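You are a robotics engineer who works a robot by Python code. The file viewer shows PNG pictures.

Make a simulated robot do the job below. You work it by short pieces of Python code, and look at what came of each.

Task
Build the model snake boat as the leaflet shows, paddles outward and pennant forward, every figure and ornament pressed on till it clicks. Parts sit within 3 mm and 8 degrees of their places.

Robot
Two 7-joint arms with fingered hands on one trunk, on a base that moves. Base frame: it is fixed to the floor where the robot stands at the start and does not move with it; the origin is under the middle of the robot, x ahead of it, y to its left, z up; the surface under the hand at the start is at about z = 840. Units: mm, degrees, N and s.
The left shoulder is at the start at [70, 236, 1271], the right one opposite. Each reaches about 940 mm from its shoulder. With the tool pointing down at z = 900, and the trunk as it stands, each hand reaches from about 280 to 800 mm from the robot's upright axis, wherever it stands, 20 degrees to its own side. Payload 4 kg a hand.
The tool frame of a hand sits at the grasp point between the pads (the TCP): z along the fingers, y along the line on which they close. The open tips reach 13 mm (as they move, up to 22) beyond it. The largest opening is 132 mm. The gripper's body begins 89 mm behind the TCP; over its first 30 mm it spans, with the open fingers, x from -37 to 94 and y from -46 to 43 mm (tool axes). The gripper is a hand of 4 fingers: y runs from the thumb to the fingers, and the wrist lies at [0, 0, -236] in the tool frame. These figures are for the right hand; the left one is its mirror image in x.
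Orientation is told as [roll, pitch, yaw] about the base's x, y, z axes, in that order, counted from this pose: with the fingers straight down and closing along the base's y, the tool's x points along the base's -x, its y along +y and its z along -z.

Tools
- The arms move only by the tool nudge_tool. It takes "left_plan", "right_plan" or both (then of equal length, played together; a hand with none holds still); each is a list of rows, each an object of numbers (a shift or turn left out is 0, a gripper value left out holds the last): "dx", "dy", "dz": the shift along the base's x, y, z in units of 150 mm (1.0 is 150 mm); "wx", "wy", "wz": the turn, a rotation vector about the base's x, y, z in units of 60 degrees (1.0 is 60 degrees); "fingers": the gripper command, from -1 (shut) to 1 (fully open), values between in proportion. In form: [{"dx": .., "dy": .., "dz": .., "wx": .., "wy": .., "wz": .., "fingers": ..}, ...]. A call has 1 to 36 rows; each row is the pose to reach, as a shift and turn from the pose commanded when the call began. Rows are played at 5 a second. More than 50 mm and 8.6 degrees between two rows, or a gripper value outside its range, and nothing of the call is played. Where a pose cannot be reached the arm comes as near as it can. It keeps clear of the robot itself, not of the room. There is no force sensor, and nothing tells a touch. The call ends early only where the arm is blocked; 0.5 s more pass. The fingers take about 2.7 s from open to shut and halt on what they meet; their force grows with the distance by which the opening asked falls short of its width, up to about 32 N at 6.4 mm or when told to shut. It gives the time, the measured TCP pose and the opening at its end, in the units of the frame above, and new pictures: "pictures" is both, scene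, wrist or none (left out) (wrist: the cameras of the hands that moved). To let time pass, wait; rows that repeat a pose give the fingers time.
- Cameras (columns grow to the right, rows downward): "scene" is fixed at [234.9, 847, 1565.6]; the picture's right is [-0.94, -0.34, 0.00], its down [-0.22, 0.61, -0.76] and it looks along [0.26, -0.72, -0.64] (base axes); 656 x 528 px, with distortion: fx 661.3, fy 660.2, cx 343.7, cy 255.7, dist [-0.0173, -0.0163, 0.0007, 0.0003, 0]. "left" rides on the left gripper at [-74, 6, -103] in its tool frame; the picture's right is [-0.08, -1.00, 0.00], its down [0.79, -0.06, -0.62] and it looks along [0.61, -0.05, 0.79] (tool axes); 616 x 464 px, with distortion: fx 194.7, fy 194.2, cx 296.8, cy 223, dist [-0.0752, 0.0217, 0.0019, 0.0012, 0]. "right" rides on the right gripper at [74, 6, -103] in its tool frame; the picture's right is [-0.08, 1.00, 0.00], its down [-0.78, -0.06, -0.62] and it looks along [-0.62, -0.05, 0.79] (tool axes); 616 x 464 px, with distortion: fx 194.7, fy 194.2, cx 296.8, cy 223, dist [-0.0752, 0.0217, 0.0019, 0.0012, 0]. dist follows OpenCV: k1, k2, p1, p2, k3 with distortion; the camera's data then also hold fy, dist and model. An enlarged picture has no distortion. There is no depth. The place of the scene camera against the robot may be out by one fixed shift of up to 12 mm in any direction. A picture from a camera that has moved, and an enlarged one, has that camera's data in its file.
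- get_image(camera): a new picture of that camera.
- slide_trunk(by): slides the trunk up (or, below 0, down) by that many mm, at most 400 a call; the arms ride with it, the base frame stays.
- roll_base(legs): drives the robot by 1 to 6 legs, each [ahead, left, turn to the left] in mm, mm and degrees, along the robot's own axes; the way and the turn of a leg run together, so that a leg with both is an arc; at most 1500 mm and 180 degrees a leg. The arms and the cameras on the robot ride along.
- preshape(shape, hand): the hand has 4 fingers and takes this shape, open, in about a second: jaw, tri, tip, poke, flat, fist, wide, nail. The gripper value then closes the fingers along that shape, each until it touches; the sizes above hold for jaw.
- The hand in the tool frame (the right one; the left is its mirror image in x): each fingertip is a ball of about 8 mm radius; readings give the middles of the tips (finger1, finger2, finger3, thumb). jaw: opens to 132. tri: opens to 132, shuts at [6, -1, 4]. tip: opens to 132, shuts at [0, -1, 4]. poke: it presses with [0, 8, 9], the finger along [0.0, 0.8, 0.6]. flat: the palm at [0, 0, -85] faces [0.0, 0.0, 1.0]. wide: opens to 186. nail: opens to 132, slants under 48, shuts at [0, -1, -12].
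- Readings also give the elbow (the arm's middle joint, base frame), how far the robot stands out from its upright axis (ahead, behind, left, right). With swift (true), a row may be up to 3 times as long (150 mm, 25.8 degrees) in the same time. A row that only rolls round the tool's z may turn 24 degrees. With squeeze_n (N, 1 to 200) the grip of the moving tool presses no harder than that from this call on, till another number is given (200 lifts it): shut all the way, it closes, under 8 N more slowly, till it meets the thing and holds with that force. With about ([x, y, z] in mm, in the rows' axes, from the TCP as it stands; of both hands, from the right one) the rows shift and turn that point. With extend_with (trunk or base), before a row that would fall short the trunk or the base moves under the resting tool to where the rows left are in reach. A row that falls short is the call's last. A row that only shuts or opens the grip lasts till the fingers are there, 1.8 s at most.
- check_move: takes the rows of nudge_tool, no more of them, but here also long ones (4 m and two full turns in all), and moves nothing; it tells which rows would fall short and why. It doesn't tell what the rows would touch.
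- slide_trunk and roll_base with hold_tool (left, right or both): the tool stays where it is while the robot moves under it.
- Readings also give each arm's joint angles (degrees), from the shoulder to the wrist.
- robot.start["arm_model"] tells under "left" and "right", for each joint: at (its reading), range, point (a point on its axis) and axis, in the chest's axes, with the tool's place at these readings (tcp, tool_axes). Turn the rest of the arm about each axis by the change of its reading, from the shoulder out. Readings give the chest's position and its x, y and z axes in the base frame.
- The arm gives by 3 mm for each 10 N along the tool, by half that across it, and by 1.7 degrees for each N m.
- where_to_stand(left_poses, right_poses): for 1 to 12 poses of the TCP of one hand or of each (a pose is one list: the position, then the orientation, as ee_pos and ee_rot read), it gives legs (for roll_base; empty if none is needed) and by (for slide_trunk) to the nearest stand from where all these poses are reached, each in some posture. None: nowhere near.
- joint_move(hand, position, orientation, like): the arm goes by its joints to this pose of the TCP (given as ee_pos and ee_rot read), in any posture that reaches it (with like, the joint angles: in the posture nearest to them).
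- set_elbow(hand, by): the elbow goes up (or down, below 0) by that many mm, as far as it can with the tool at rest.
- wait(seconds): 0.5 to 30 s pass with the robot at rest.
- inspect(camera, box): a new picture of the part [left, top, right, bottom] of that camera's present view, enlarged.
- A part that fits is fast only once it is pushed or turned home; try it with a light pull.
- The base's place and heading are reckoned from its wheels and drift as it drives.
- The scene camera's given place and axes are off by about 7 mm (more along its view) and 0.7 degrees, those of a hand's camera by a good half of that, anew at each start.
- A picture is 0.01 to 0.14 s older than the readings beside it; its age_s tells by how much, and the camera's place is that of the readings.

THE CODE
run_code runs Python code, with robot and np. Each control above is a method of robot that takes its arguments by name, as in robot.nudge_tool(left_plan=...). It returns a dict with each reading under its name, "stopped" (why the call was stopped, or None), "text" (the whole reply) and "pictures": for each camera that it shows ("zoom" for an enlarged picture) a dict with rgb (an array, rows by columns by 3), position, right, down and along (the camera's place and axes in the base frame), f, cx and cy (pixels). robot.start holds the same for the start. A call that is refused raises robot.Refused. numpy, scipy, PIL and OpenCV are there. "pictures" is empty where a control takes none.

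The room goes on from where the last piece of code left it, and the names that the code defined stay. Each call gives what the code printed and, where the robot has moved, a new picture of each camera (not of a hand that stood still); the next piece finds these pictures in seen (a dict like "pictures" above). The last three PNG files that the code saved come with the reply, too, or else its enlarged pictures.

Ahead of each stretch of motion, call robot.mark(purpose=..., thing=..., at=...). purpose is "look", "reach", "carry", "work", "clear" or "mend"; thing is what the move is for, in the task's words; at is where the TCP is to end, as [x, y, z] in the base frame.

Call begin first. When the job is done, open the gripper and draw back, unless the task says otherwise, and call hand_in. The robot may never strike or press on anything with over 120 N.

Request:
begin()

```text
The code runs in /workdir/runs/start0.
time_s: 0.0
left_ee_pos: [499.7, 381.7, 1175.1]
left_ee_rot: [-0.1, 0.1, 0.0]
left_width: 131.5
left_shape: jaw
left_fingertips: [[-22.4, 73.6, 5.1], [-0.5, 73.6, 4.5], [22.7, 73.6, 4.9], [-0.6, -76.2, 3.8]]
left_joint angles: [-21.1, 142.9, 21.4, 101.4, -67.2, 44.6, -138.6]
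left_elbow: [199.8, 436.3, 1526.1]
right_ee_pos: [399.1, -99.4, 1162.7]
right_ee_rot: [-0.2, 0.1, 0.0]
right_width: 131.7
right_shape: jaw
right_fingertips: [[23.0, 73.8, 5.6], [0.2, 73.1, 5.2], [-23.4, 73.8, 5.4], [-0.5, -75.6, 3.7]]
right_joint angles: [129.5, 29.9, -95.6, 122.1, -83.6, 36.4, 92.5]
right_elbow: [315.5, -380.5, 1470.5]
trunk travel left (down, up): [-750.0, 190.0]
robot x, y, heading: [0.1, -0.0, -0.1]
stands out: [600.0, 288.0, 519.0, 446.0]
chest position: [3.7, 1.7, 1270.7]
chest axes: [[1.0, 0.0, -0.0031], [0.0, 1.0, -0.0007], [0.0031, 0.0007, 1.0]]
at 0 s; pictures: scene, right, left
```

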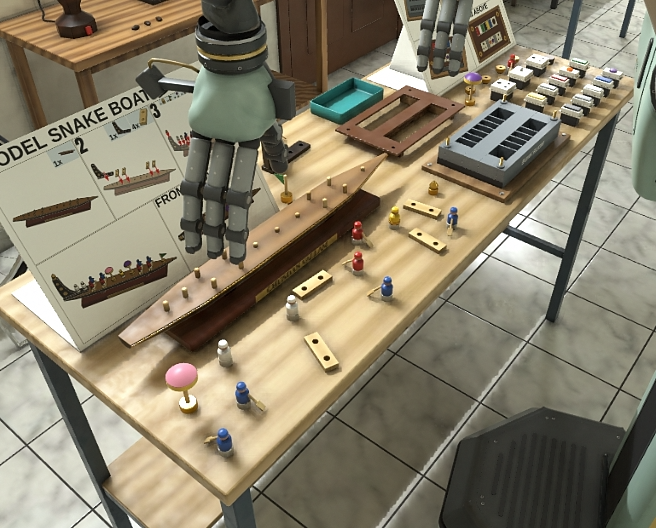

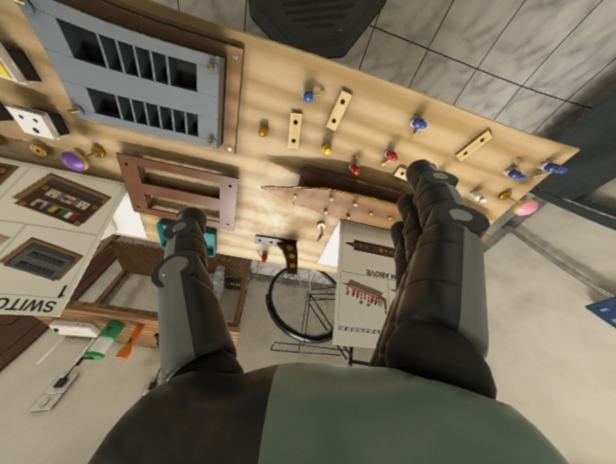

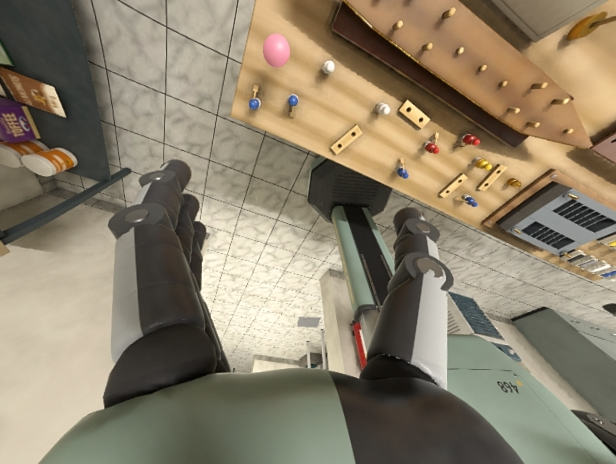

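```python
import json
print(robot.start.keys())
print(json.dumps(robot.start["arm_model"], default=lambda o: o.tolist())[:3000])
for k,v in robot.start['pictures'].items():
    print(k, {a:b for a,b in v.items() if a!='rgb'})
r=robot.inspect(camera='scene', box=[0,90,220,350])
print(r['text'])
print({a:b for a,b in r['pictures']['zoom'].items() if a!='rgb'}, r['pictures']['zoom']['rgb'].shape)
```

```text
dict_keys(['stopped', 'text', 'time_s', 'left_ee_pos', 'left_ee_rot', 'left_width', 'left_shape', 'left_fingertips', 'left_joint angles', 'left_elbow', 'right_ee_pos', 'right_ee_rot', 'right_width', 'right_shape', 'right_fingertips', 'right_joint angles', 'right_elbow', 'trunk travel left (down, up)', 'robot x, y, heading', 'stands out', 'chest position', 'chest axes', 'pictures', 'arm_model'])
{"left": {"at": [-21.13, 142.85, 21.4, 101.4, -67.16, 44.6, -138.64], "range": [[-66.0, 170.0], [-23.0, 147.0], [-147.0, 147.0], [2.0, 144.0], [-84.0, 84.0], [-115.0, 115.0], [-172.0, 172.0]], "point": [[66.1, 161.3, 0.6], [66.1, 234.6, 0.7], [95.8, 297.4, 78.3], [194.9, 435.0, 255.4], [454.2, 338.5, 201.3], [490.9, 379.9, 145.6], [491.2, 379.9, 90.6]], "axis": [[0.0, -1.0, -0.0007], [0.9338, 0.0003, -0.3577], [-0.2851, -0.6033, -0.7448], [0.1397, 0.7426, -0.655], [-0.4669, -0.5339, -0.7049], [-0.7505, 0.6608, -0.0035], [-0.0052, -0.0007, 1.0]], "slides": [false, false, false, false, false, false, false], "tcp": [492.2, 380.1, -90.7], "tool_axes": [[-1.0, 0.0, -0.0052], [0.0, 1.0, 0.0007], [0.0052, 0.0007, -1.0]]}, "right": {"at": [129.52, 29.9, -95.58, 122.06, -83.63, 36.41, 92.53], "range": [[-66.0, 170.0], [-23.0, 147.0], [-147.0, 147.0], [2.0, 144.0], [-84.0, 84.0], [-115.0, 115.0], [-172.0, 172.0]], "point": [[66.1, -163.2, 0.4], [66.1, -236.5, 0.3], [135.6, -288.4, 58.0],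 [311.7, -382.7, 200.1], [343.1, -102.6, 194.3], [389.9, -100.4, 131.3], [390.2, -100.3, 76.3]], "axis": [[0.0, -1.0, -0.0007], [0.6387, 0.0006, -0.7695], [0.667, -0.4989, 0.5533], [-0.5984, 0.0837, 0.7968], [0.8009, 0.035, 0.5978], [-0.0444, 0.999, 0.0011], [0.0052, 0.0013, -1.0]], "slides": [false, false, false, false, false, false, false], "tcp": [391.2, -100.1, -105.0], "tool_axes": [[-1.0, -0.0002, -0.0052], [-0.0002, 1.0, 0.0013], [0.0052, 0.0013, -1.0]]}}
scene {'position': array([ 234.9,  847. , 1565.6]), 'right': array([-0.9422, -0.3351,  0.    ]), 'down': array([-0.2159,  0.6071, -0.7648]), 'along': array([ 0.2563, -0.7206, -0.6443]), 'f': 661.3, 'cx': 343.7, 'cy': 255.7, 'fy': 660.2, 'dist': array([-0.0173, -0.0163,  0.0007,  0.0003,  0.    ]), 'model': 'radial', 'age_s': 0.079}
right {'position': array([ 325.1,  -93.3, 1265.5]), 'right': array([0.0783, 0.9969, 0.0013]), 'down': array([ 0.7854, -0.0625,  0.6159]), 'along': array([ 0.614 , -0.0472, -0.7878]), 'f': 194.7, 'cx': 296.8, 'cy': 223.0, 'fy': 194.2, 'dist': array([-0.0752,  0.0217,  0.0019,  0.0012,  0.    ]), 'model': 'radial', 'age_s': 0.053}
left {'position': array([ 573.9,  389.5, 1278.9]), 'right': array([ 0.0775, -0.997 ,  0.0015]), 'down': array([-0.7851, -0.06  ,  0.6164]), 'along': array([-0.6145, -0.0489, -0.7875]), 'f': 194.7, 'cx': 296.8, 'cy': 223.0, 'fy': 194.2, 'dist': array([-0.0752,  0.0217,  0.0019,  0.0012,  0.    ]), 'model': 'radial', 'age_s': 0.033}
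2.01 times; it has an f, cx and cy of its own
{'position': array([ 234.9,  847. , 1565.6]), 'right': array([-0.9422, -0.3351,  0.    ]), 'down': array([-0.2159,  0.6071, -0.7648]), 'along': array([ 0.2563, -0.7206, -0.6443]), 'f': 1328.6, 'cx': 700.5, 'cy': 336.5, 'age_s': 0.079} (527, 656, 3)
at 0 s; pictures: 002_zoom.png
```

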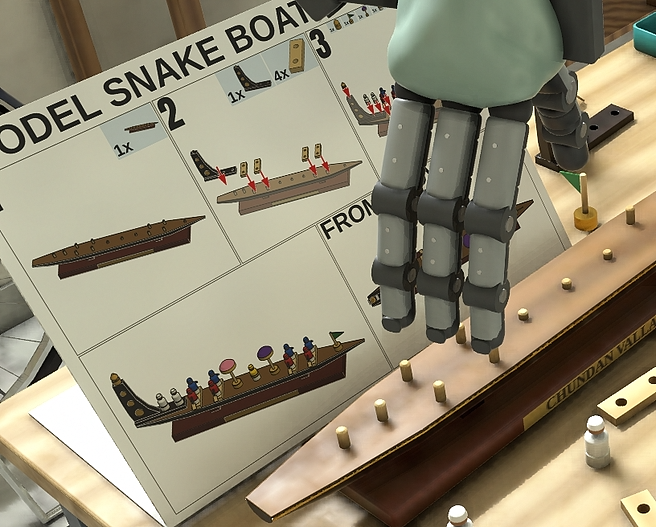

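```python
robot.inspect(camera='scene', box=[45,235,185,325])
robot.inspect(camera='scene', box=[80,110,200,200])
robot.inspect(camera='right', box=[320,210,420,350])
```

```text
at 0 s; pictures: 003_zoom.png, 004_zoom.png, 005_zoom.png
```

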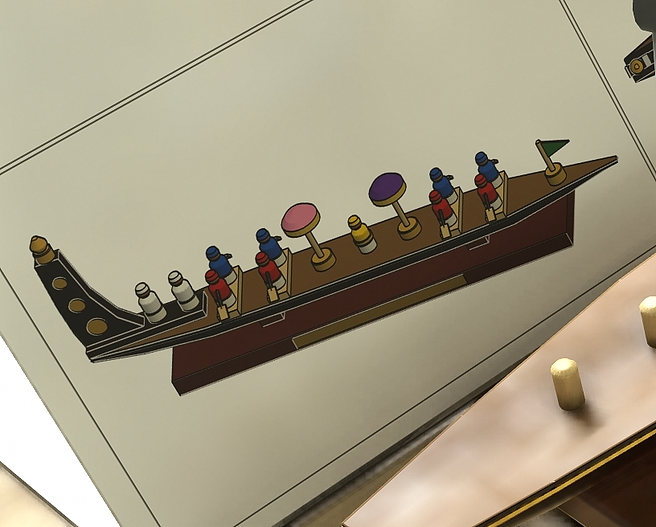

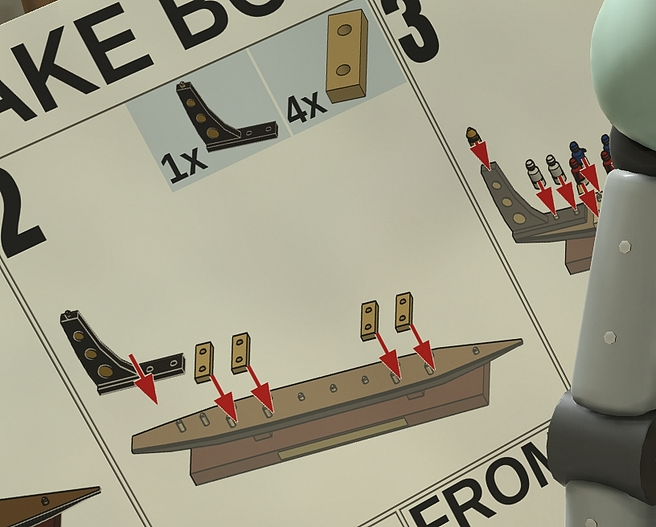

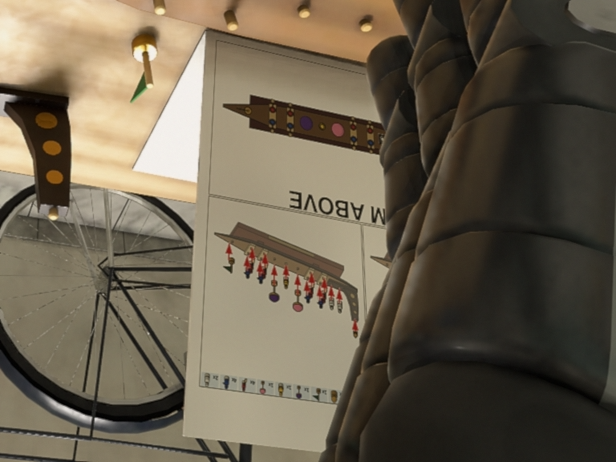

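```python
robot.inspect(camera='scene', box=[150,320,350,470])
robot.inspect(camera='scene', box=[280,170,480,330])
robot.inspect(camera='scene', box=[430,30,570,140])
```

```text
at 0 s; pictures: 006_zoom.png, 007_zoom.png, 008_zoom.png
```

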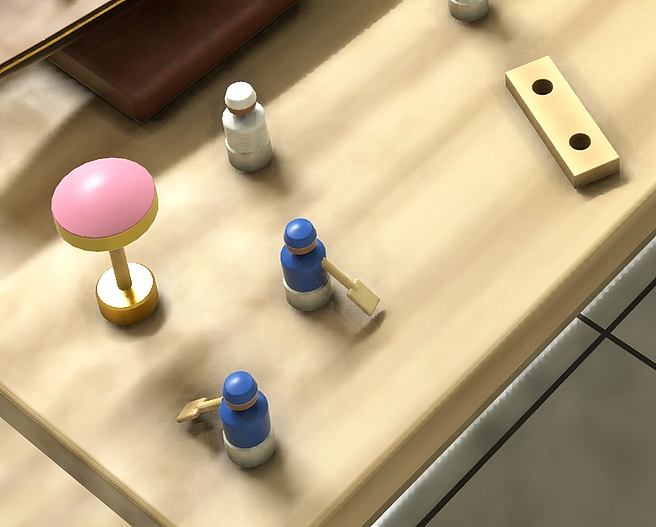

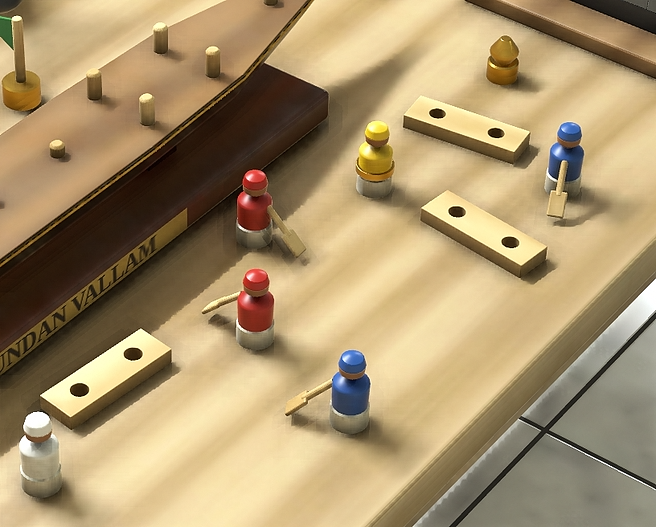

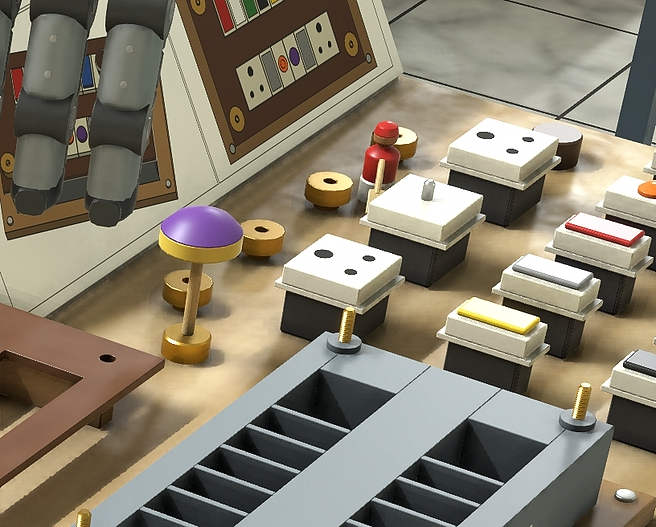

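```python
robot.inspect(camera='right', box=[230,170,370,290])
robot.inspect(camera='right', box=[0,90,160,210])
robot.inspect(camera='scene', box=[240,110,400,230])
```

```text
at 0 s; pictures: 009_zoom.png, 010_zoom.png, 011_zoom.png
```

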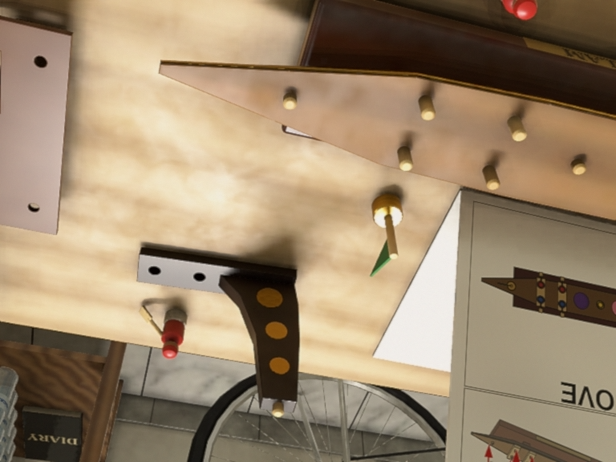

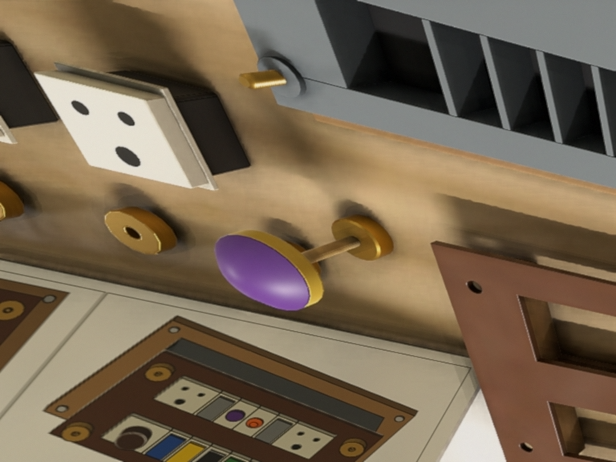

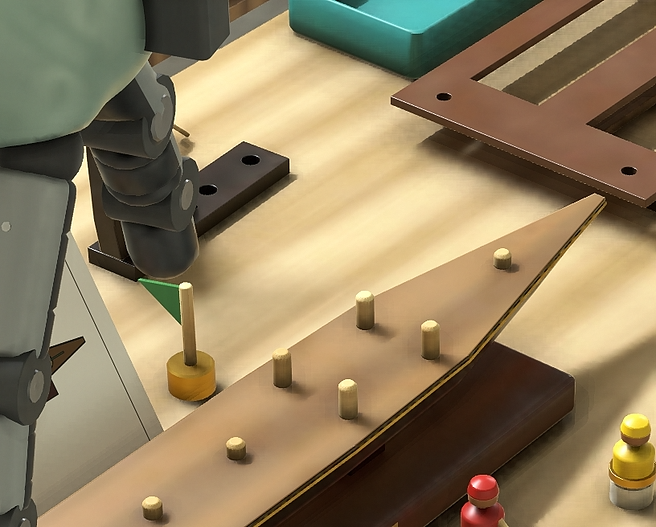

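```python
import cv2, pickle, os
from PIL import Image
from scipy.spatial.transform import Rotation as Rot
np.set_printoptions(precision=2, suppress=True, linewidth=160)
def ray(p,u,v):
    f=p['f']; fy=p.get('fy',f)
    if 'dist' in p:
        K=np.array([[f,0,p['cx']],[0,fy,p['cy']],[0,0,1.]])
        xy=cv2.undistortPointsIter(np.array([[[u,v]]],float),K,np.array(p['dist'],float),None,None,(3,100,1e-9))[0,0]
    else: xy=np.array([(u-p['cx'])/f,(v-p['cy'])/fy])
    d=xy[0]*np.array(p['right'])+xy[1]*np.array(p['down'])+np.array(p['along'])
    return np.array(p['position'],float), d/np.linalg.norm(d)
def onz(p,u,v,z):
    o,d=ray(p,u,v); return o+d*(z-o[2])/d[2]
def proj(p,X):
    X=np.atleast_2d(np.array(X,float))-np.array(p['position'])
    c=X@np.array([p['right'],p['down'],p['along']]).T
    x=c[:,0]/c[:,2]; y=c[:,1]/c[:,2]
    if 'dist' in p:
        k1,k2,p1,p2,k3=p['dist']; r2=x*x+y*y; s=1+k1*r2+k2*r2**2+k3*r2**3
        x,y=x*s+2*p1*x*y+p2*(r2+2*x*x), y*s+p1*(r2+2*y*y)+2*p2*x*y
    return np.stack([x*p['f']+p['cx'], y*p.get('fy',p['f'])+p['cy']],1).squeeze()
def tri(*obs):
    A=np.zeros((3,3)); b=np.zeros(3); L=[]
    for p,u,v in obs:
        o,d=ray(p,u,v); M=np.eye(3)-np.outer(d,d); A+=M; b+=M@o; L.append((o,M))
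    X=np.linalg.solve(A,b)
    return X,[round(float(np.linalg.norm(M@(X-o))),1) for o,M in L]
Z={}
def zoom(name,cam,box):
    r=robot.inspect(camera=cam,box=[int(b) for b in box]); Z[name]=r['pictures']['zoom']; return Z[name]
S0=robot.start['pictures']
zoom('l1','left',[230,10,400,140]);zoom('l2','left',[380,90,540,220]);zoom('l3','left',[360,0,600,160])
print(os.getcwd(), os.listdir('.'))
```

```text
/workdir/runs/start0 ['now.json', '.link', '.new', '.mark', '.shown', 'printed.txt', 'pics']
at 0 s; pictures: 012_zoom.png, 013_zoom.png, 014_zoom.png
```

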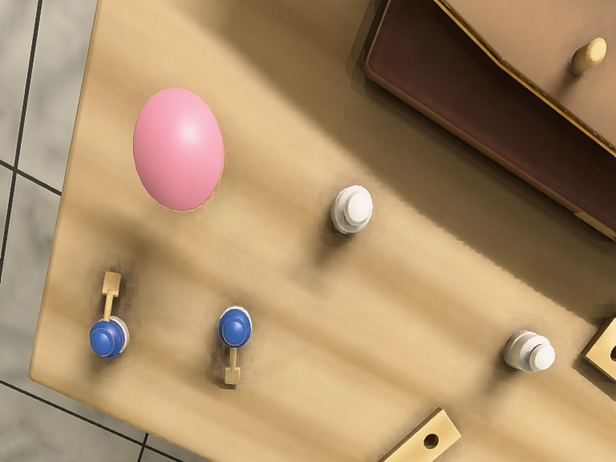

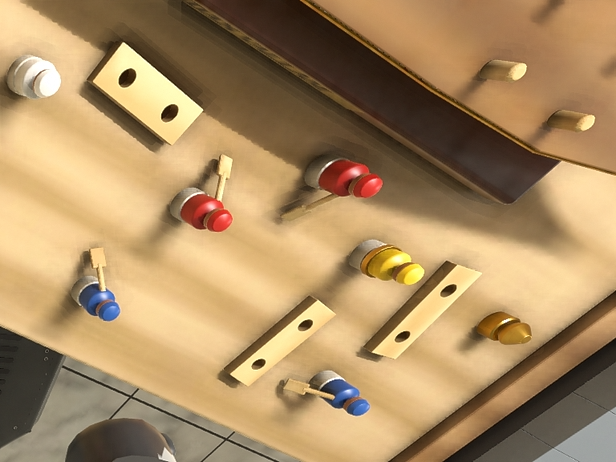

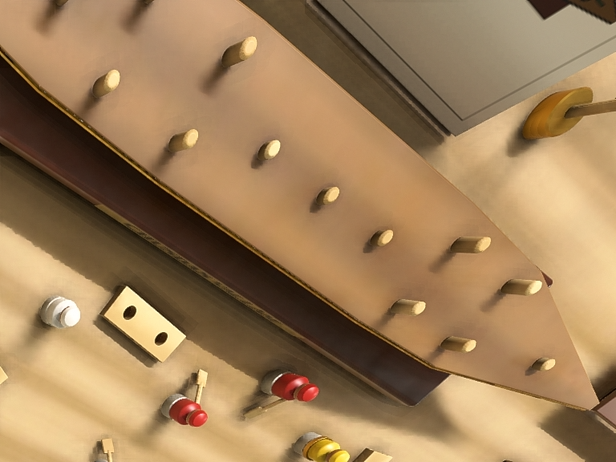

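```python
zoom('s6','scene',[150,320,350,470]);zoom('s7','scene',[280,170,480,330]);zoom('s8','scene',[430,30,570,140])
zoom('r9','right',[230,170,370,290]);zoom('r10','right',[0,90,160,210]);zoom('s11','scene',[240,110,400,230])
zoom('r1','right',[250,75,400,185]);zoom('r2','right',[400,100,580,230]);zoom('s12','scene',[110,220,290,360])
```

```text
at 0 s; pictures: 021_zoom.png, 022_zoom.png, 023_zoom.png
```

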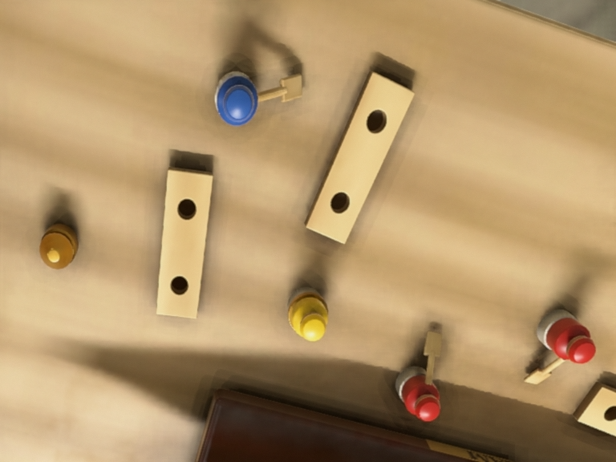

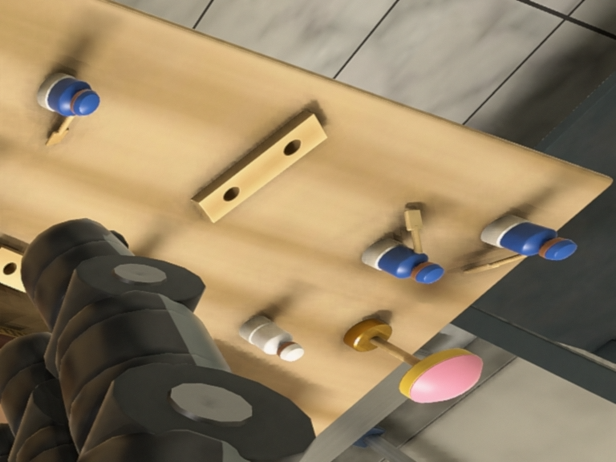

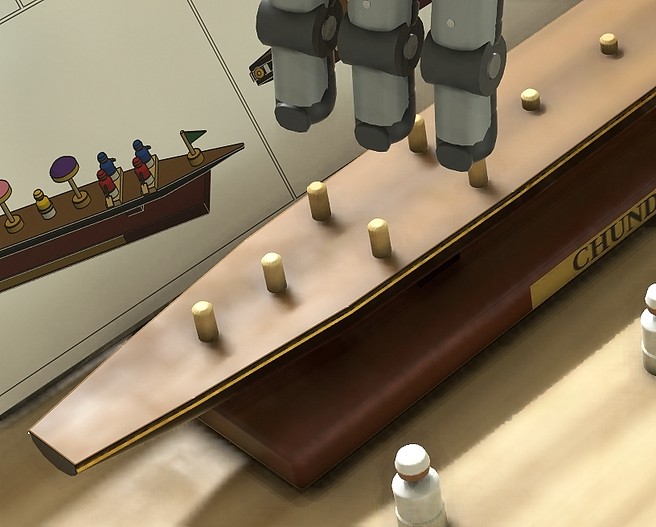

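```python
from scipy.optimize import least_squares
OBS=[]  # (zname, cam, shot, point, u, v, sigma_px)
ZC={}   # zname -> (cam, shot)
def reg(z,cam,shot): ZC[z]=(cam,shot)
for z in Z: reg(z,{'s':'scene','r':'right','l':'left'}[z[0]],z[0]+'0')
def ob(z,s=1.0,**pts):
    for k,(u,v) in pts.items():
        OBS[:]=[o for o in OBS if not (o[0]==z and o[1]==k)]
        OBS.append((z,k,u,v,s))
ob('s6',A1=(542,87),A2=(580,141))
ob('r2',A1=(232,194),A2=(292,147.5))
ob('l1',A1=(431,441))
ob('s7',B1=(79,390),B2=(133,354),C1=(457,211),C2=(510,242),D1=(437,113),D2=(496,133))
ob('l2',B1=(127,77),B2=(170,112),C1=(305,325),C2=(258,364),D1=(449,290),D2=(402,336))
ob('r1',C1=(340,202),C2=(376,121),D1=(179,285),D2=(187,209))
ob('r2',B1=(9,269))
# peg tops
ob('s11',2,Ppen=(502,252),P4f=(365,295),P4n=(430,325),P3f=(282,352),P3n=(347,383),Ppur=(236,441),Pyel=(152,501))
ob('r9',2,Ppen=(289,103),P4f=(405,165),P4n=(427,114),P3f=(493,184),P3n=(519,135),Ppur=(579,169))
ob('l3',2,Ppen=(550,364),P4f=(536,287),P4n=(470,345),P3f=(485,244),P3n=(420,307),Ppur=(387,237),Pyel=(333,194),Ppink=(272,149),P2f=(249,45),P2n=(191,137),P1n=(112,78))
ob('s12',2,Pyel=(609,38),Ppink=(530,94),P1n=(378,224))
ob('s11',2,bow=(601,197))
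ob('r9',2,bow=(160,68))
ob('s11',1.5,S1=(251,160),S2=(208,189),F1=(443,97),F2=(628,171))
ob('r9',1.5,S1=(154,270),S2=(199,277),F1=(34,207),F2=(41,62))
def campose(z,CAL,SH):
    p=Z[z]; cam,shot=ZC[z]
    R=np.array([p['right'],p['down'],p['along']]).T
    U,_,Vt=np.linalg.svd(R); R=U@Vt
    c=CAL[cam]; s=SH.get(shot,np.zeros(6))
    pos=np.array(p['position'])+R@c[:3]+s[:3]
    R=Rot.from_rotvec(np.radians(s[3:])).as_matrix()@R@Rot.from_rotvec(np.radians(c[3:])).as_matrix()
    q=dict(p); q['position']=pos; q['right'],q['down'],q['along']=R.T
    return q
CAL={c:np.zeros(6) for c in ['scene','left','right']}; SH={}; PT={}
def cp(z): return campose(z,CAL,SH)
EXTRA=[]
def ba(verbose=True):
    global CAL,SH
    cnt={}
    for z,k,u,v,s in OBS: cnt.setdefault(k,set()).add(ZC[z][1])
    names=[k for k in cnt if len(cnt[k])>1]
    obs=[o for o in OBS if o[1] in names]
    shots=sorted({ZC[o[0]][1] for o in obs if ZC[o[0]][0]!='scene'})
    cams=['scene','left','right']
    P0=[tri(*[(cp(z),u,v) for z,kk,u,v,s in obs if kk==k])[0] for k in names]
    x0=np.concatenate([CAL[c] for c in cams]+[SH.get(s,np.zeros(6)) for s in shots]+P0)
    zs=sorted({o[0] for o in obs}); byz={z:[o for o in obs if o[0]==z] for z in zs}
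    def unp(x):
        C={c:x[6*i:6*i+6] for i,c in enumerate(cams)}; n=18
        S={s:x[n+6*i:n+6*i+6] for i,s in enumerate(shots)}; n+=6*len(shots)
        P={k:x[n+3*i:n+3*i+3] for i,k in enumerate(names)}
        return C,S,P
    def res(x):
        C,S,P=unp(x); r=[]
        for z in zs:
            q=campose(z,C,S); o=byz[z]
            uv=np.atleast_2d(proj(q,[P[a[1]] for a in o]))
            r.append(((uv-np.array([[a[2],a[3]] for a in o]))/np.array([[a[4]] for a in o])).ravel())
        r.append(C['scene']/[8,8,9,.5,.5,.5])
        for c in cams[1:]: r.append(C[c]/[2.3,2.3,3,.3,.3,.3])
        for s in shots: r.append(S[s]/[.4,.4,.4,.1,.1,.1])
        for f in EXTRA: r.append(np.atleast_1d(f(P,C)))
        return np.concatenate(r)
    sol=least_squares(res,x0,loss='soft_l1',f_scale=2.0)
    C,S,P=unp(sol.x); CAL.update(C); SH.update(S); PT.update(P)
    cov=np.linalg.pinv(sol.jac.T@sol.jac); sd=np.sqrt(np.diag(cov)); Cs,Ss,Ps=unp(sd)
    if verbose:
        print('cost',sol.cost,len(sol.fun))
        for c in cams: print(c,C[c],'+-',Cs[c])
        for s in shots: print(s,S[s])
        for k in names: print(k,P[k],'+-',Ps[k])
    for z,k,u,v,s in obs:
        e=proj(cp(z),P[k])-[u,v]
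        if np.linalg.norm(e)>2.5*s: print('big',z,k,e)
ba()
```

```text
cost 72.3890258244819 144
scene [-4.32  7.16 -7.81 -0.42  0.37 -0.12] +- [4.54 5.03 5.8  0.27 0.26 0.24]
left [ 0.87  0.32  2.38 -0.04 -0.1   0.  ] +- [2.14 2.03 2.56 0.25 0.22 0.22]
right [ 0.23  1.32 -0.33 -0.29  0.12 -0.04] +- [2.23 2.16 2.3  0.28 0.25 0.22]
l0 [-0.03 -0.03 -0.02  0.01  0.01 -0.01]
r0 [ 0.03  0.    0.03  0.01 -0.03  0.01]
A1 [483.26 265.73 854.83] +- [2.58 2.44 4.04]
A2 [456.43 289.5  854.99] +- [2.61 2.53 4.07]
B1 [539.23 150.86 830.02] +- [2.72 2.75 4.81]
B2 [525.06 133.65 852.3 ] +- [2.61 2.51 4.15]
C1 [403.73 -25.64 854.18] +- [2.63 2.6  4.03]
C2 [371.54 -10.5  853.81] +- [2.65 2.55 4.  ]
D1 [ 436.05 -107.21  854.2 ] +- [2.69 2.95 4.22]
D2 [ 400.95 -100.18  853.94] +- [2.7  2.91 4.22]
Ppen [ 536.55 -112.24  908.76] +- [2.74 3.04 3.92]
P4f [577.6  -48.02 917.4 ] +- [2.73 2.79 3.76]
P4n [543.99 -36.25 917.06] +- [2.65 2.7  3.71]
P3f [595.15   3.99 917.91] +- [2.73 2.65 3.71]
P3n [561.76  15.74 917.75] +- [2.64 2.56 3.67]
Ppur [594.33  56.86 909.08] +- [2.71 2.52 3.75]
Pyel [611.11 102.16 906.95] +- [2.82 3.14 4.36]
Ppink [626.62 150.5  907.68] +- [2.88 3.16 4.65]
P1n [644.25 254.2  915.78] +- [2.95 2.76 4.54]
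bow [ 511.58 -181.3   902.3 ] +- [2.9  3.52 4.27]
S1 [ 707.   -230.54  853.94] +- [3.84 4.2  4.85]
S2 [ 716.32 -197.05  854.5 ] +- [3.79 3.96 4.74]
F1 [ 627.51 -296.1   869.9 ] +- [3.63 4.68 4.95]
F2 [ 519.05 -259.01  870.11] +- [3.1  4.24 4.8 ]
big s7 B1 [15.28 13.26]
big l2 B1 [ 6.9 -1.1]
big r2 B1 [2.13 2.27]
at 0 s; pictures: none, as the robot has not moved
```

```python
OBS[:]=[o for o in OBS if not (o[0]=='r2' and o[1]=='B1')]
ob('r2',B2=(9,269))
ba()
def zs(name,cam,box,shot):
    zoom(name,cam,box); reg(name,cam,shot); return Z[name]
zs('r5','right',[320,210,420,350],'r0')
zs('l4','left',[470,0,616,110],'l0')
zs('s13','scene',[0,240,140,380],'s0')
```

```text
cost 4.614128423764611 144
scene [-2.44  5.45 -9.81 -0.53  0.26  0.08] +- [4.43 4.9  5.88 0.26 0.25 0.24]
left [ 0.83  0.38  2.54 -0.03 -0.11 -0.06] +- [2.14 2.02 2.58 0.25 0.22 0.22]
right [ 0.26  1.44  0.08 -0.2  -0.04 -0.07] +- [2.23 2.18 2.29 0.27 0.24 0.21]
l0 [-0.03 -0.03 -0.03  0.01  0.   -0.  ]
r0 [ 0.03  0.01  0.02 -0.01 -0.02  0.  ]
A1 [483.65 265.04 853.18] +- [2.55 2.39 4.  ]
A2 [457.02 288.66 853.18] +- [2.57 2.49 4.03]
B1 [540.27 167.21 852.9 ] +- [2.6  2.45 4.11]
B2 [525.3  134.21 852.4 ] +- [2.58 2.33 3.94]
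C1 [403.64 -26.63 852.32] +- [2.6  2.58 4.02]
C2 [371.37 -11.4  851.94] +- [2.62 2.54 4.  ]
D1 [ 436.03 -108.53  852.17] +- [2.66 2.93 4.22]
D2 [ 400.82 -101.44  851.88] +- [2.67 2.89 4.22]
Ppen [ 536.71 -113.56  907.21] +- [2.72 3.02 3.91]
P4f [577.82 -49.21 916.03] +- [2.72 2.76 3.73]
P4n [544.14 -37.37 915.7 ] +- [2.63 2.67 3.7 ]
P3f [595.43   2.88 916.6 ] +- [2.71 2.61 3.68]
P3n [561.96  14.68 916.44] +- [2.62 2.52 3.64]
Ppur [594.65  55.82 907.76] +- [2.69 2.49 3.72]
Pyel [610.99 102.92 907.62] +- [2.81 3.1  4.31]
Ppink [626.45 151.58 908.78] +- [2.87 3.13 4.59]
P1n [643.96 255.33 917.44] +- [2.93 2.73 4.45]
bow [ 511.69 -182.89  900.53] +- [2.89 3.51 4.27]
S1 [ 707.9  -232.77  852.03] +- [3.83 4.17 4.83]
S2 [ 717.24 -199.14  852.71] +- [3.79 3.92 4.72]
F1 [ 628.15 -298.59  867.7 ] +- [3.62 4.66 4.94]
F2 [ 519.37 -261.3   867.68] +- [3.09 4.23 4.8 ]
at 0 s; pictures: 024_zoom.png, 025_zoom.png, 026_zoom.png
```

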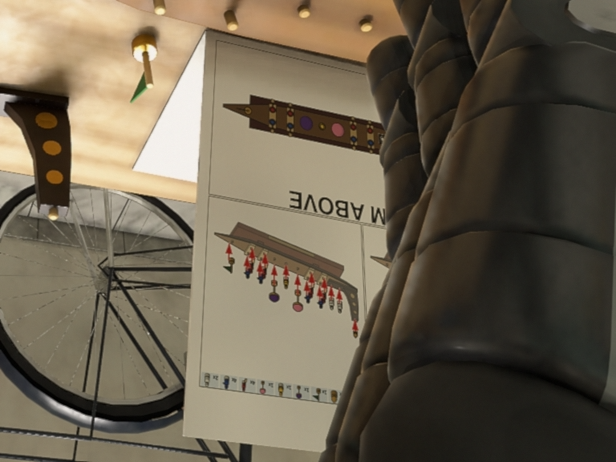

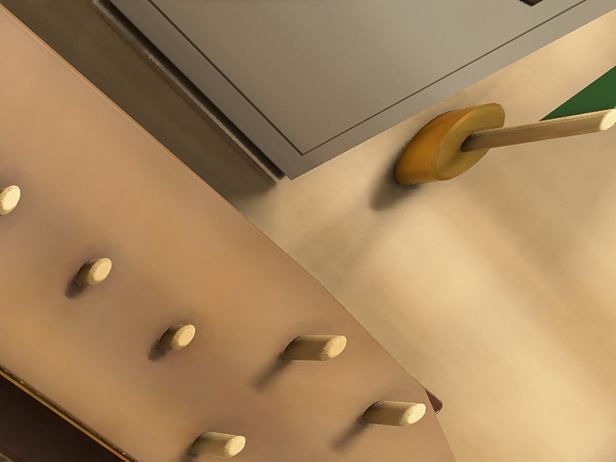

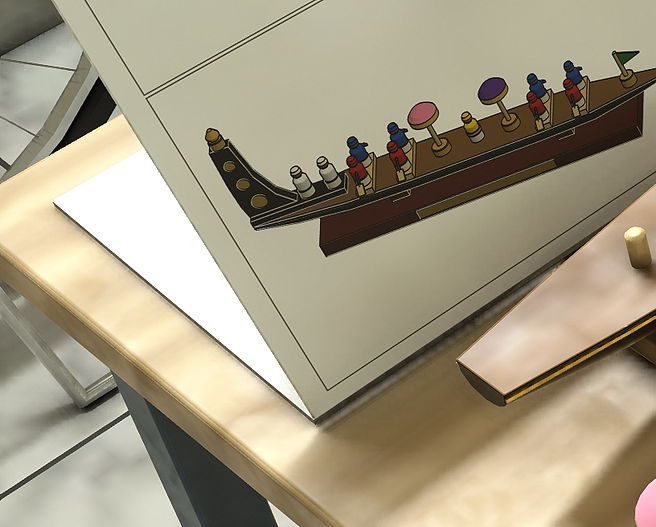

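```python
ZT=841.
O=PT['Pyel'].copy(); O[2]=0
ua=(PT['Ppen']-(PT['Ppur']+PT['Pyel']+PT['Ppink'])/3)[:2]; ua/=np.linalg.norm(ua)
U=np.array([*ua,0]); V=np.array([-ua[1],ua[0],0]); print(U,V,np.degrees(np.arctan2(V[1],V[0])))
def uv(X): X=np.array(X,float); return np.array([(X-O)@U,(X-O)@V,X[2]])
def xyz(u,v,z): return O+u*U+v*V+np.array([0,0,z])
for k in PT: print(k,uv(PT[k]))
print('leaf BR',uv(onz(cp('l4'),290,180,844)),'BL',uv(onz(cp('s13'),316,419,844)),'backL',uv(onz(cp('s13'),54,202,843)),'backR',uv(onz(cp('r9'),373,356,843)))
# leaflet top right corner: on plane u = const
def onu(p,a,b,u0):
    o,d=ray(p,a,b); t=(u0-(o-O)@U)/(d@U); return o+t*d
def onv(p,a,b,v0):
    o,d=ray(p,a,b); t=(v0-(o-O)@V)/(d@V); return o+t*d
uR=uv(onz(cp('l4'),290,180,844))[0]; uL=uv(onz(cp('s13'),316,419,844))[0]
print('top right',uv(onu(cp('r5'),183,436,uR)),'left edge',uv(onu(cp('s13'),52,0,uL)))
for n,(a,b) in dict(P0a=(203,306),P0b=(273,258),P1f=(316,186),P1n=(378,224),P2f=(416,119)).items(): print(n,uv(onz(cp('s12'),a,b,917)))
print('stern tip',uv(onz(cp('s12'),30,432,902)),uv(onz(cp('s12'),76,470,902)))
print('plinth corner',uv(onz(cp('s12'),302,489,ZT)),uv(onz(cp('s7'),328,120,ZT)))
H={'W1':[('s6',240,95),('l1',357,205),('r2',293,352)],'Bl1':[('s6',300,232),('l1',234,327),('r2',430,272)],'Bl2':[('s6',239,385),('l1',103,341),('r2',561,248)],
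'W2':[('s7',37,424),('l2',47,84)],'Bl3':[('s7',352,361),('l2',109,311),('r2',87,102)],'R1':[('s7',256,280),('l2',220,220),('r1',581,349)],'R2':[('s7',255,181),('l2',369,187),('r1',428,409)],
'Y':[('s7',377,132),('l2',411,274),('r1',313,328)],'Bl4':[('s7',570,133),('l2',358,407),('r1',238,103)],'Fin':[('s7',505,39),('l2',526,336),('r1',54,255)],
'pink':[('s6',105,197),('l1',178,149),('r2',447,379)],'purple':[('s8',201,226),('r10',263,273)],'pentop':[('s11',186,286),('r9',393,256),('l4',609,121)]}
HP={}
for k,o in H.items():
    X,e=tri(*[(cp(z),a,b) for z,a,b in o]); HP[k]=X; print(k,X,uv(X),e)
for k,(z,a,b,h) in dict(R3=('r9',170,351,885),R4=('s8',386,131,885)).items():
    X=onz(cp(z),a,b,h); HP[k]=X; print(k,X,uv(X))
s=dict(robot.start['pictures']['scene']); Z['sfull0']=s; reg('sfull0','scene','s0')
for n,(a,b) in dict(nearL=(228,497),nearR=(633,74),farL=(0,287)).items(): print(n,uv(onz(cp('sfull0'),a,b,ZT)))
print('robot',uv([0,0,0]))
for a,b in [(543,407),(470,437),(440,520),(620,432)]: print('base',onz(cp('sfull0'),a,b,250),onz(cp('sfull0'),a,b,150))
```

```text
[-0.32 -0.95  0.  ] [ 0.95 -0.32  0.  ] -18.82656922894603
A1 [-112.35 -172.84  853.18]
A2 [-126.11 -205.67  853.18]
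B1 [-38.02 -87.68 852.9 ]
B2 [ -1.96 -91.2  852.4 ]
C1 [ 189.54 -154.45  852.32]
C2 [ 185.54 -189.91  851.94]
D1 [256.61 -97.36 852.17]
D2 [ 261.25 -132.97  851.88]
Ppen [228.87  -0.44 907.21]
P4f [154.69  17.7  916.03]
P4n [154.36 -18.   915.7 ]
P3f [ 99.71  17.56 916.6 ]
P3n [ 99.35 -17.93 916.44]
Ppur [ 49.86  -0.26 907.76]
Pyel [  0.     0.   907.62]
Ppink [-51.04  -1.07 908.78]
P1n [-154.9   -17.98  917.44]
bow [302.57  -1.75 900.53]
S1 [286.46 200.05 852.03]
S2 [251.62 198.04 852.71]
F1 [374.49 145.81 867.7 ]
F2 [374.3   30.82 867.68]
leaf BR [ 88.81  72.34 844.  ] BL [-330.76   85.31  844.  ] backL [-326.77  275.66  843.  ] backR [ 87.4  264.09 843.  ]
top right [  88.81  220.85 1107.  ] left edge [-330.76  172.09 1007.97]
P0a [-228.29    0.92  917.  ]
P0b [-193.57    0.18  917.  ]
P1f [-154.13   18.8   917.  ]
P1n [-154.33  -17.73  917.  ]
P2f [-99.33  17.54 917.  ]
stern tip [-303.72   13.48  902.  ] [-305.01  -15.13  902.  ]
plinth corner [-229.43  -39.97  841.  ] [225.86 -44.96 841.  ]
W1 [591.44 336.76 882.95] [-215.02  -93.96  882.95] [0.3, 0.5, 0.4]
Bl1 [536.09 393.38 882.42] [-250.75 -164.63  882.42] [0.6, 1.4, 1.3]
Bl2 [525.05 464.61 883.03] [-314.61 -198.06  883.03] [0.7, 0.9, 1.4]
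W2 [536.38 224.08 884.02] [ -90.6  -109.72  884.02] [0.1, 0.1]
Bl3 [414.75 135.39 882.04] [  32.6  -196.22  882.04] [0.5, 0.4, 0.4]
R1 [475.53  93.89 881.13] [  52.26 -125.29  881.13] [0.4, 0.2, 0.5]
R2 [500.79  19.64 882.15] [114.39 -77.43 882.15] [0.7, 0.7, 0.2]
Y [453.56 -42.39 881.44] [ 188.34 -102.12  881.44] [0.4, 0.4, 0.1]
Bl4 [357.05 -75.96 880.76] [ 251.27 -182.63  880.76] [0.1, 0.1, 0.1]
Fin [ 413.37 -167.87  868.35] [320.08 -99.66 868.35] [0.5, 0.6, 0.5]
pink [602.26 421.64 910.89] [-298.85 -111.11  910.89] [0.5, 0.6, 0.3]
purple [ 416.03 -540.98  911.52] [672.37  23.27 911.52] [0.3, 0.3]
pentop [663.89 -53.89 898.96] [131.35 100.68 898.96] [0.5, 0.3, 0.4]
R3 [ 764.23 -226.23  885.  ] [262.09 251.26 885.  ]
R4 [ 353.21 -742.06  885.  ] [882.96  28.69 885.  ]
nearL [-357.28 -243.05  841.  ]
nearR [1075.46 -215.58  841.  ]
farL [-329.12  306.87  841.  ]
robot [ 294.59 -545.09    0.  ]
base [  97.97 -220.46  250.  ] [  87.68 -302.32  150.  ]
base [248.57 -78.08 250.  ] [ 249.71 -149.14  150.  ]
base [268.13 143.72 250.  ] [270.76  89.5  150.  ]
base [ -81.64 -207.41  250.  ] [-105.55 -288.27  150.  ]
at 0 s; pictures: none, as the robot has not moved
```

```python
def zat(name,cam,X,shot,w=None,full=None):
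    p=full if full is not None else FULL[cam]
    c=proj(p,X); W,Hh=(656,528) if cam=='scene' else (616,464)
    w=w or W/6; h=w*Hh/W
    l=int(np.clip(round(c[0]-w/2),0,W-w-1)); t=int(np.clip(round(c[1]-h/2),0,Hh-h-1))
    return zs(name,cam,[l,t,l+int(np.ceil(w)),t+int(np.ceil(h))],shot)
FULL=dict(robot.start['pictures'])
def crop(name,X,half,scale,out=None,marks=None):
    p=cp(name); c=proj(p,X); l,t=int(c[0]-half),int(c[1]-half)
    im=Image.fromarray(Z[name]['rgb']).crop((l,t,l+2*half,t+2*half)).resize((2*half*scale,2*half*scale),Image.BICUBIC)
    return im,(l,t)
zat('s14','scene',HP['Bl1']+[0,20,-20],'s0')
zat('s15','scene',HP['R4']+[30,80,-20],'s0')
zat('r6','right',[720,-170,880],'r0')
```

```text
at 0 s; pictures: 027_zoom.png, 028_zoom.png, 029_zoom.png
```

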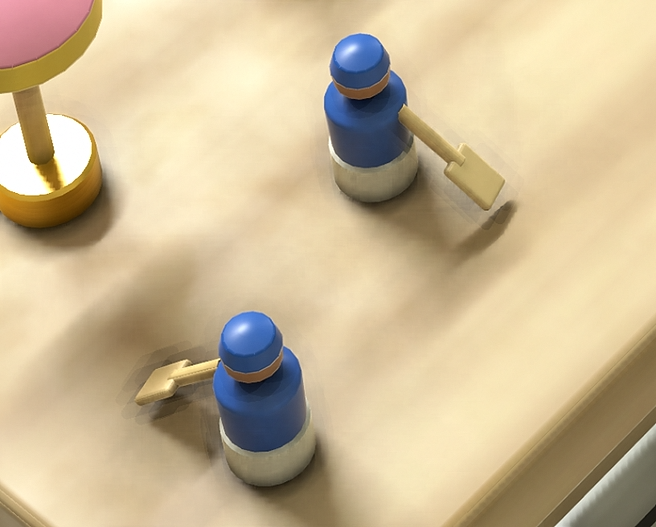

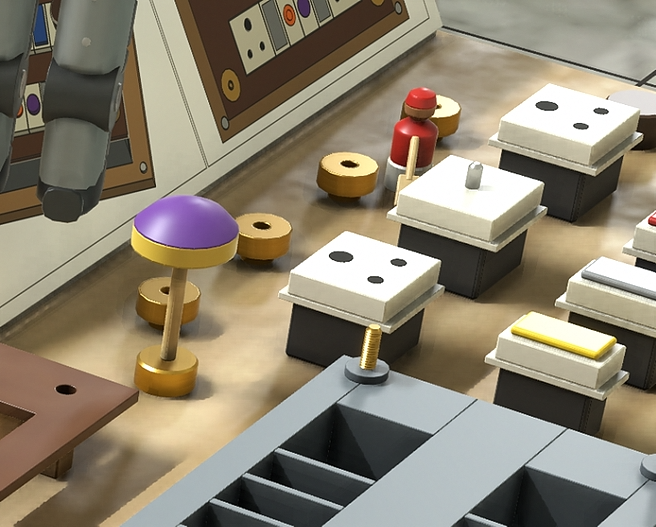

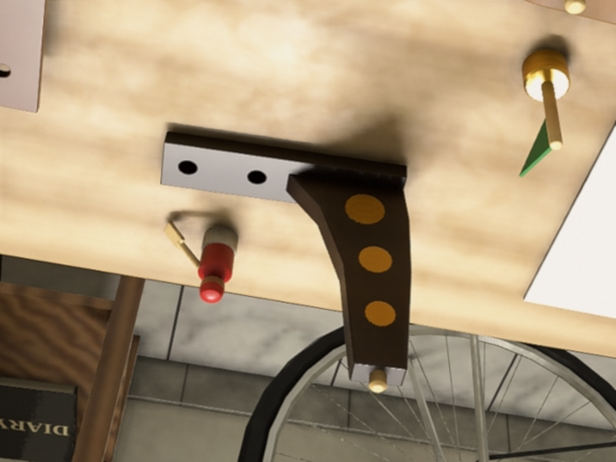

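```python
q=cp('r6')
S1=onz(q,187.5,167,852.3); S2=onz(q,257,177,852.3); print(S1,S2,np.linalg.norm(S1-S2))
su=(S1-S2)/np.linalg.norm(S1-S2); sv=np.array([-su[1],su[0],0])
print('stern dir rel. boat',np.degrees(np.arctan2(su@V,su@U)))
def sl(X): return np.array([(X-S2)@su,(X-S2)@sv,X[2]-ZT])
def onsv(a,b,v0):
    o,d=ray(q,a,b); t=(v0-(o-S2)@sv)/(d@sv); return o+t*d
for a,b in [(161,182),(165,143),(405,178)]: print('plate top',sl(onz(q,a,b,852.3)))
for a,b in [(167,131),(406,165)]: print('plate bot',sl(onz(q,a,b,ZT)))
print('peg top',sl(onsv(377,386,0)), 'peg foot',sl(onsv(378,375,0)))
for v0 in (-7,-9):
  for a,b in [(353,363),(407,368),(411,260),(403,186),(290,175),(322,205),(343,260),(365,209),(375,260),(380,314)]: print(v0,'fin near',sl(onsv(a,b,v0)))
for a,b in [(351,380),(403,386)]: print('fin far',sl(onsv(a,b,9)))
PADS={'Bl1':[('s6',372,310),('l1',232,384),('r2',413,207)],'Bl2':[('s6',181,413),('l1',113,273),('r2',465,270)],'Bl3':[('s7',288,409),('l2',96,249),('r2',49,144)],'R1':[('s7',204,311),('l2',226,156),('r1',530,380)],'R2':[('s7',298,254),('l2',280,215),('r1',434,331)],'Bl4':[('s7',555,216),('l2',284,386),('r1',301,86)],'R3':[('r9',143,308),('s11',187,135)]}
PD={}
for k,o in PADS.items():
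    X,e=tri(*[(cp(z),a,b) for z,a,b in o]); d=X-HP[k]; PD[k]=np.degrees(np.arctan2(d[1],d[0])); print(k,X,e,'len',np.linalg.norm(d[:2]),'dir',PD[k])
def rng(z,X): p=cp(z); return (np.array(X)-p['position'])@p['along']/p['f']
print('base dia',85*rng('s14',HP['Bl1']-[0,0,35]),'torso',82*rng('s14',HP['Bl1']-[0,0,15]),'head',59*rng('s14',HP['Bl1']), 'canopy',106*rng('s15',HP['purple']),'ubase',63*rng('s15',HP['purple']-[0,0,65]))
print('hole',21*rng('s6',PT['A1']),'peg',18.5*rng('s11',PT['P4n']),21*rng('s12',PT['P1n']))
for a,b in [(505,73),(548,56),(619,158),(575,178)]: print('benchA',uv(onz(cp('s6'),a,b,853)))
```

```text
[ 707.83 -232.42  852.3 ] [ 717.39 -198.8   852.3 ] 34.95941858022194
stern dir rel. boat 2.9700112842804405
plate top [47.28 13.11 11.3 ]
plate top [ 47.13 -14.06  11.3 ]
plate top [-73.39 -14.1   11.3 ]
plate bot [ 47.85 -11.73   0.  ]
plate bot [-74.21 -12.59   0.  ]
peg top [-63.96  -0.   127.53] peg foot [-64.29   0.   121.79]
-7 fin near [-52.08  -7.   122.47]
-7 fin near [-75.75  -7.   121.55]
-7 fin near [-77.75  -7.    59.2 ]
-7 fin near [-73.78  -7.     9.84]
-7 fin near [-16.02  -7.    13.7 ]
-7 fin near [-33.27  -7.    31.32]
-7 fin near [-45.19  -7.    65.  ]
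-7 fin near [-54.66  -7.    29.89]
-7 fin near [-60.39  -7.    62.3 ]
-7 fin near [-63.36  -7.    94.03]
-9 fin near [-51.79  -9.   123.99]
-9 fin near [-75.34  -9.   123.08]
-9 fin near [-77.34  -9.    61.04]
-9 fin near [-73.38  -9.    11.93]
-9 fin near [-15.91  -9.    15.77]
-9 fin near [-33.07  -9.    33.3 ]
-9 fin near [-44.94  -9.    66.81]
-9 fin near [-54.36  -9.    31.88]
-9 fin near [-60.06  -9.    64.12]
-9 fin near [-63.02  -9.    95.7 ]
fin far [-53.82   9.   119.45]
fin far [-77.19   9.   119.23]
Bl1 [505.25 394.36 847.85] [1.6, 1.1, 1.3] len 30.856063612793402 dir 178.1910396677683
Bl2 [555.08 462.99 847.13] [1.2, 0.6, 0.7] len 30.06990785868094 dir -3.0926205753994824
Bl3 [443.84 140.61 847.24] [0.3, 0.9, 1.1] len 29.561815702998683 dir 10.171863238564661
R1 [504.58  85.91 846.69] [0.9, 0.8, 0.5] len 30.124962395812904 dir -15.359105608573213
R2 [473.17  28.88 845.56] [1.6, 1.2, 0.8] len 29.121714761303863 dir 161.51642715953128
Bl4 [354.5  -45.11 848.62] [0.4, 1.4, 1.2] len 30.961989950442042 dir 94.72632806108325
R3 [ 751.35 -250.92  848.42] [0.6, 0.6] len 27.852309702242437 dir -117.53935337418015
base dia 18.993982027426426 torso 18.051677296118285 head 12.841659839819409 canopy 39.96683847466101 ubase 24.43550628912333
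hole 9.261535145161428 peg 7.818313329329926 8.384319163168511
benchA [-116.19 -154.6   853.  ]
benchA [ -96.54 -163.03  853.  ]
benchA [-122.99 -224.65  853.  ]
benchA [-143.06 -216.83  853.  ]
at 0 s; pictures: none, as the robot has not moved
```

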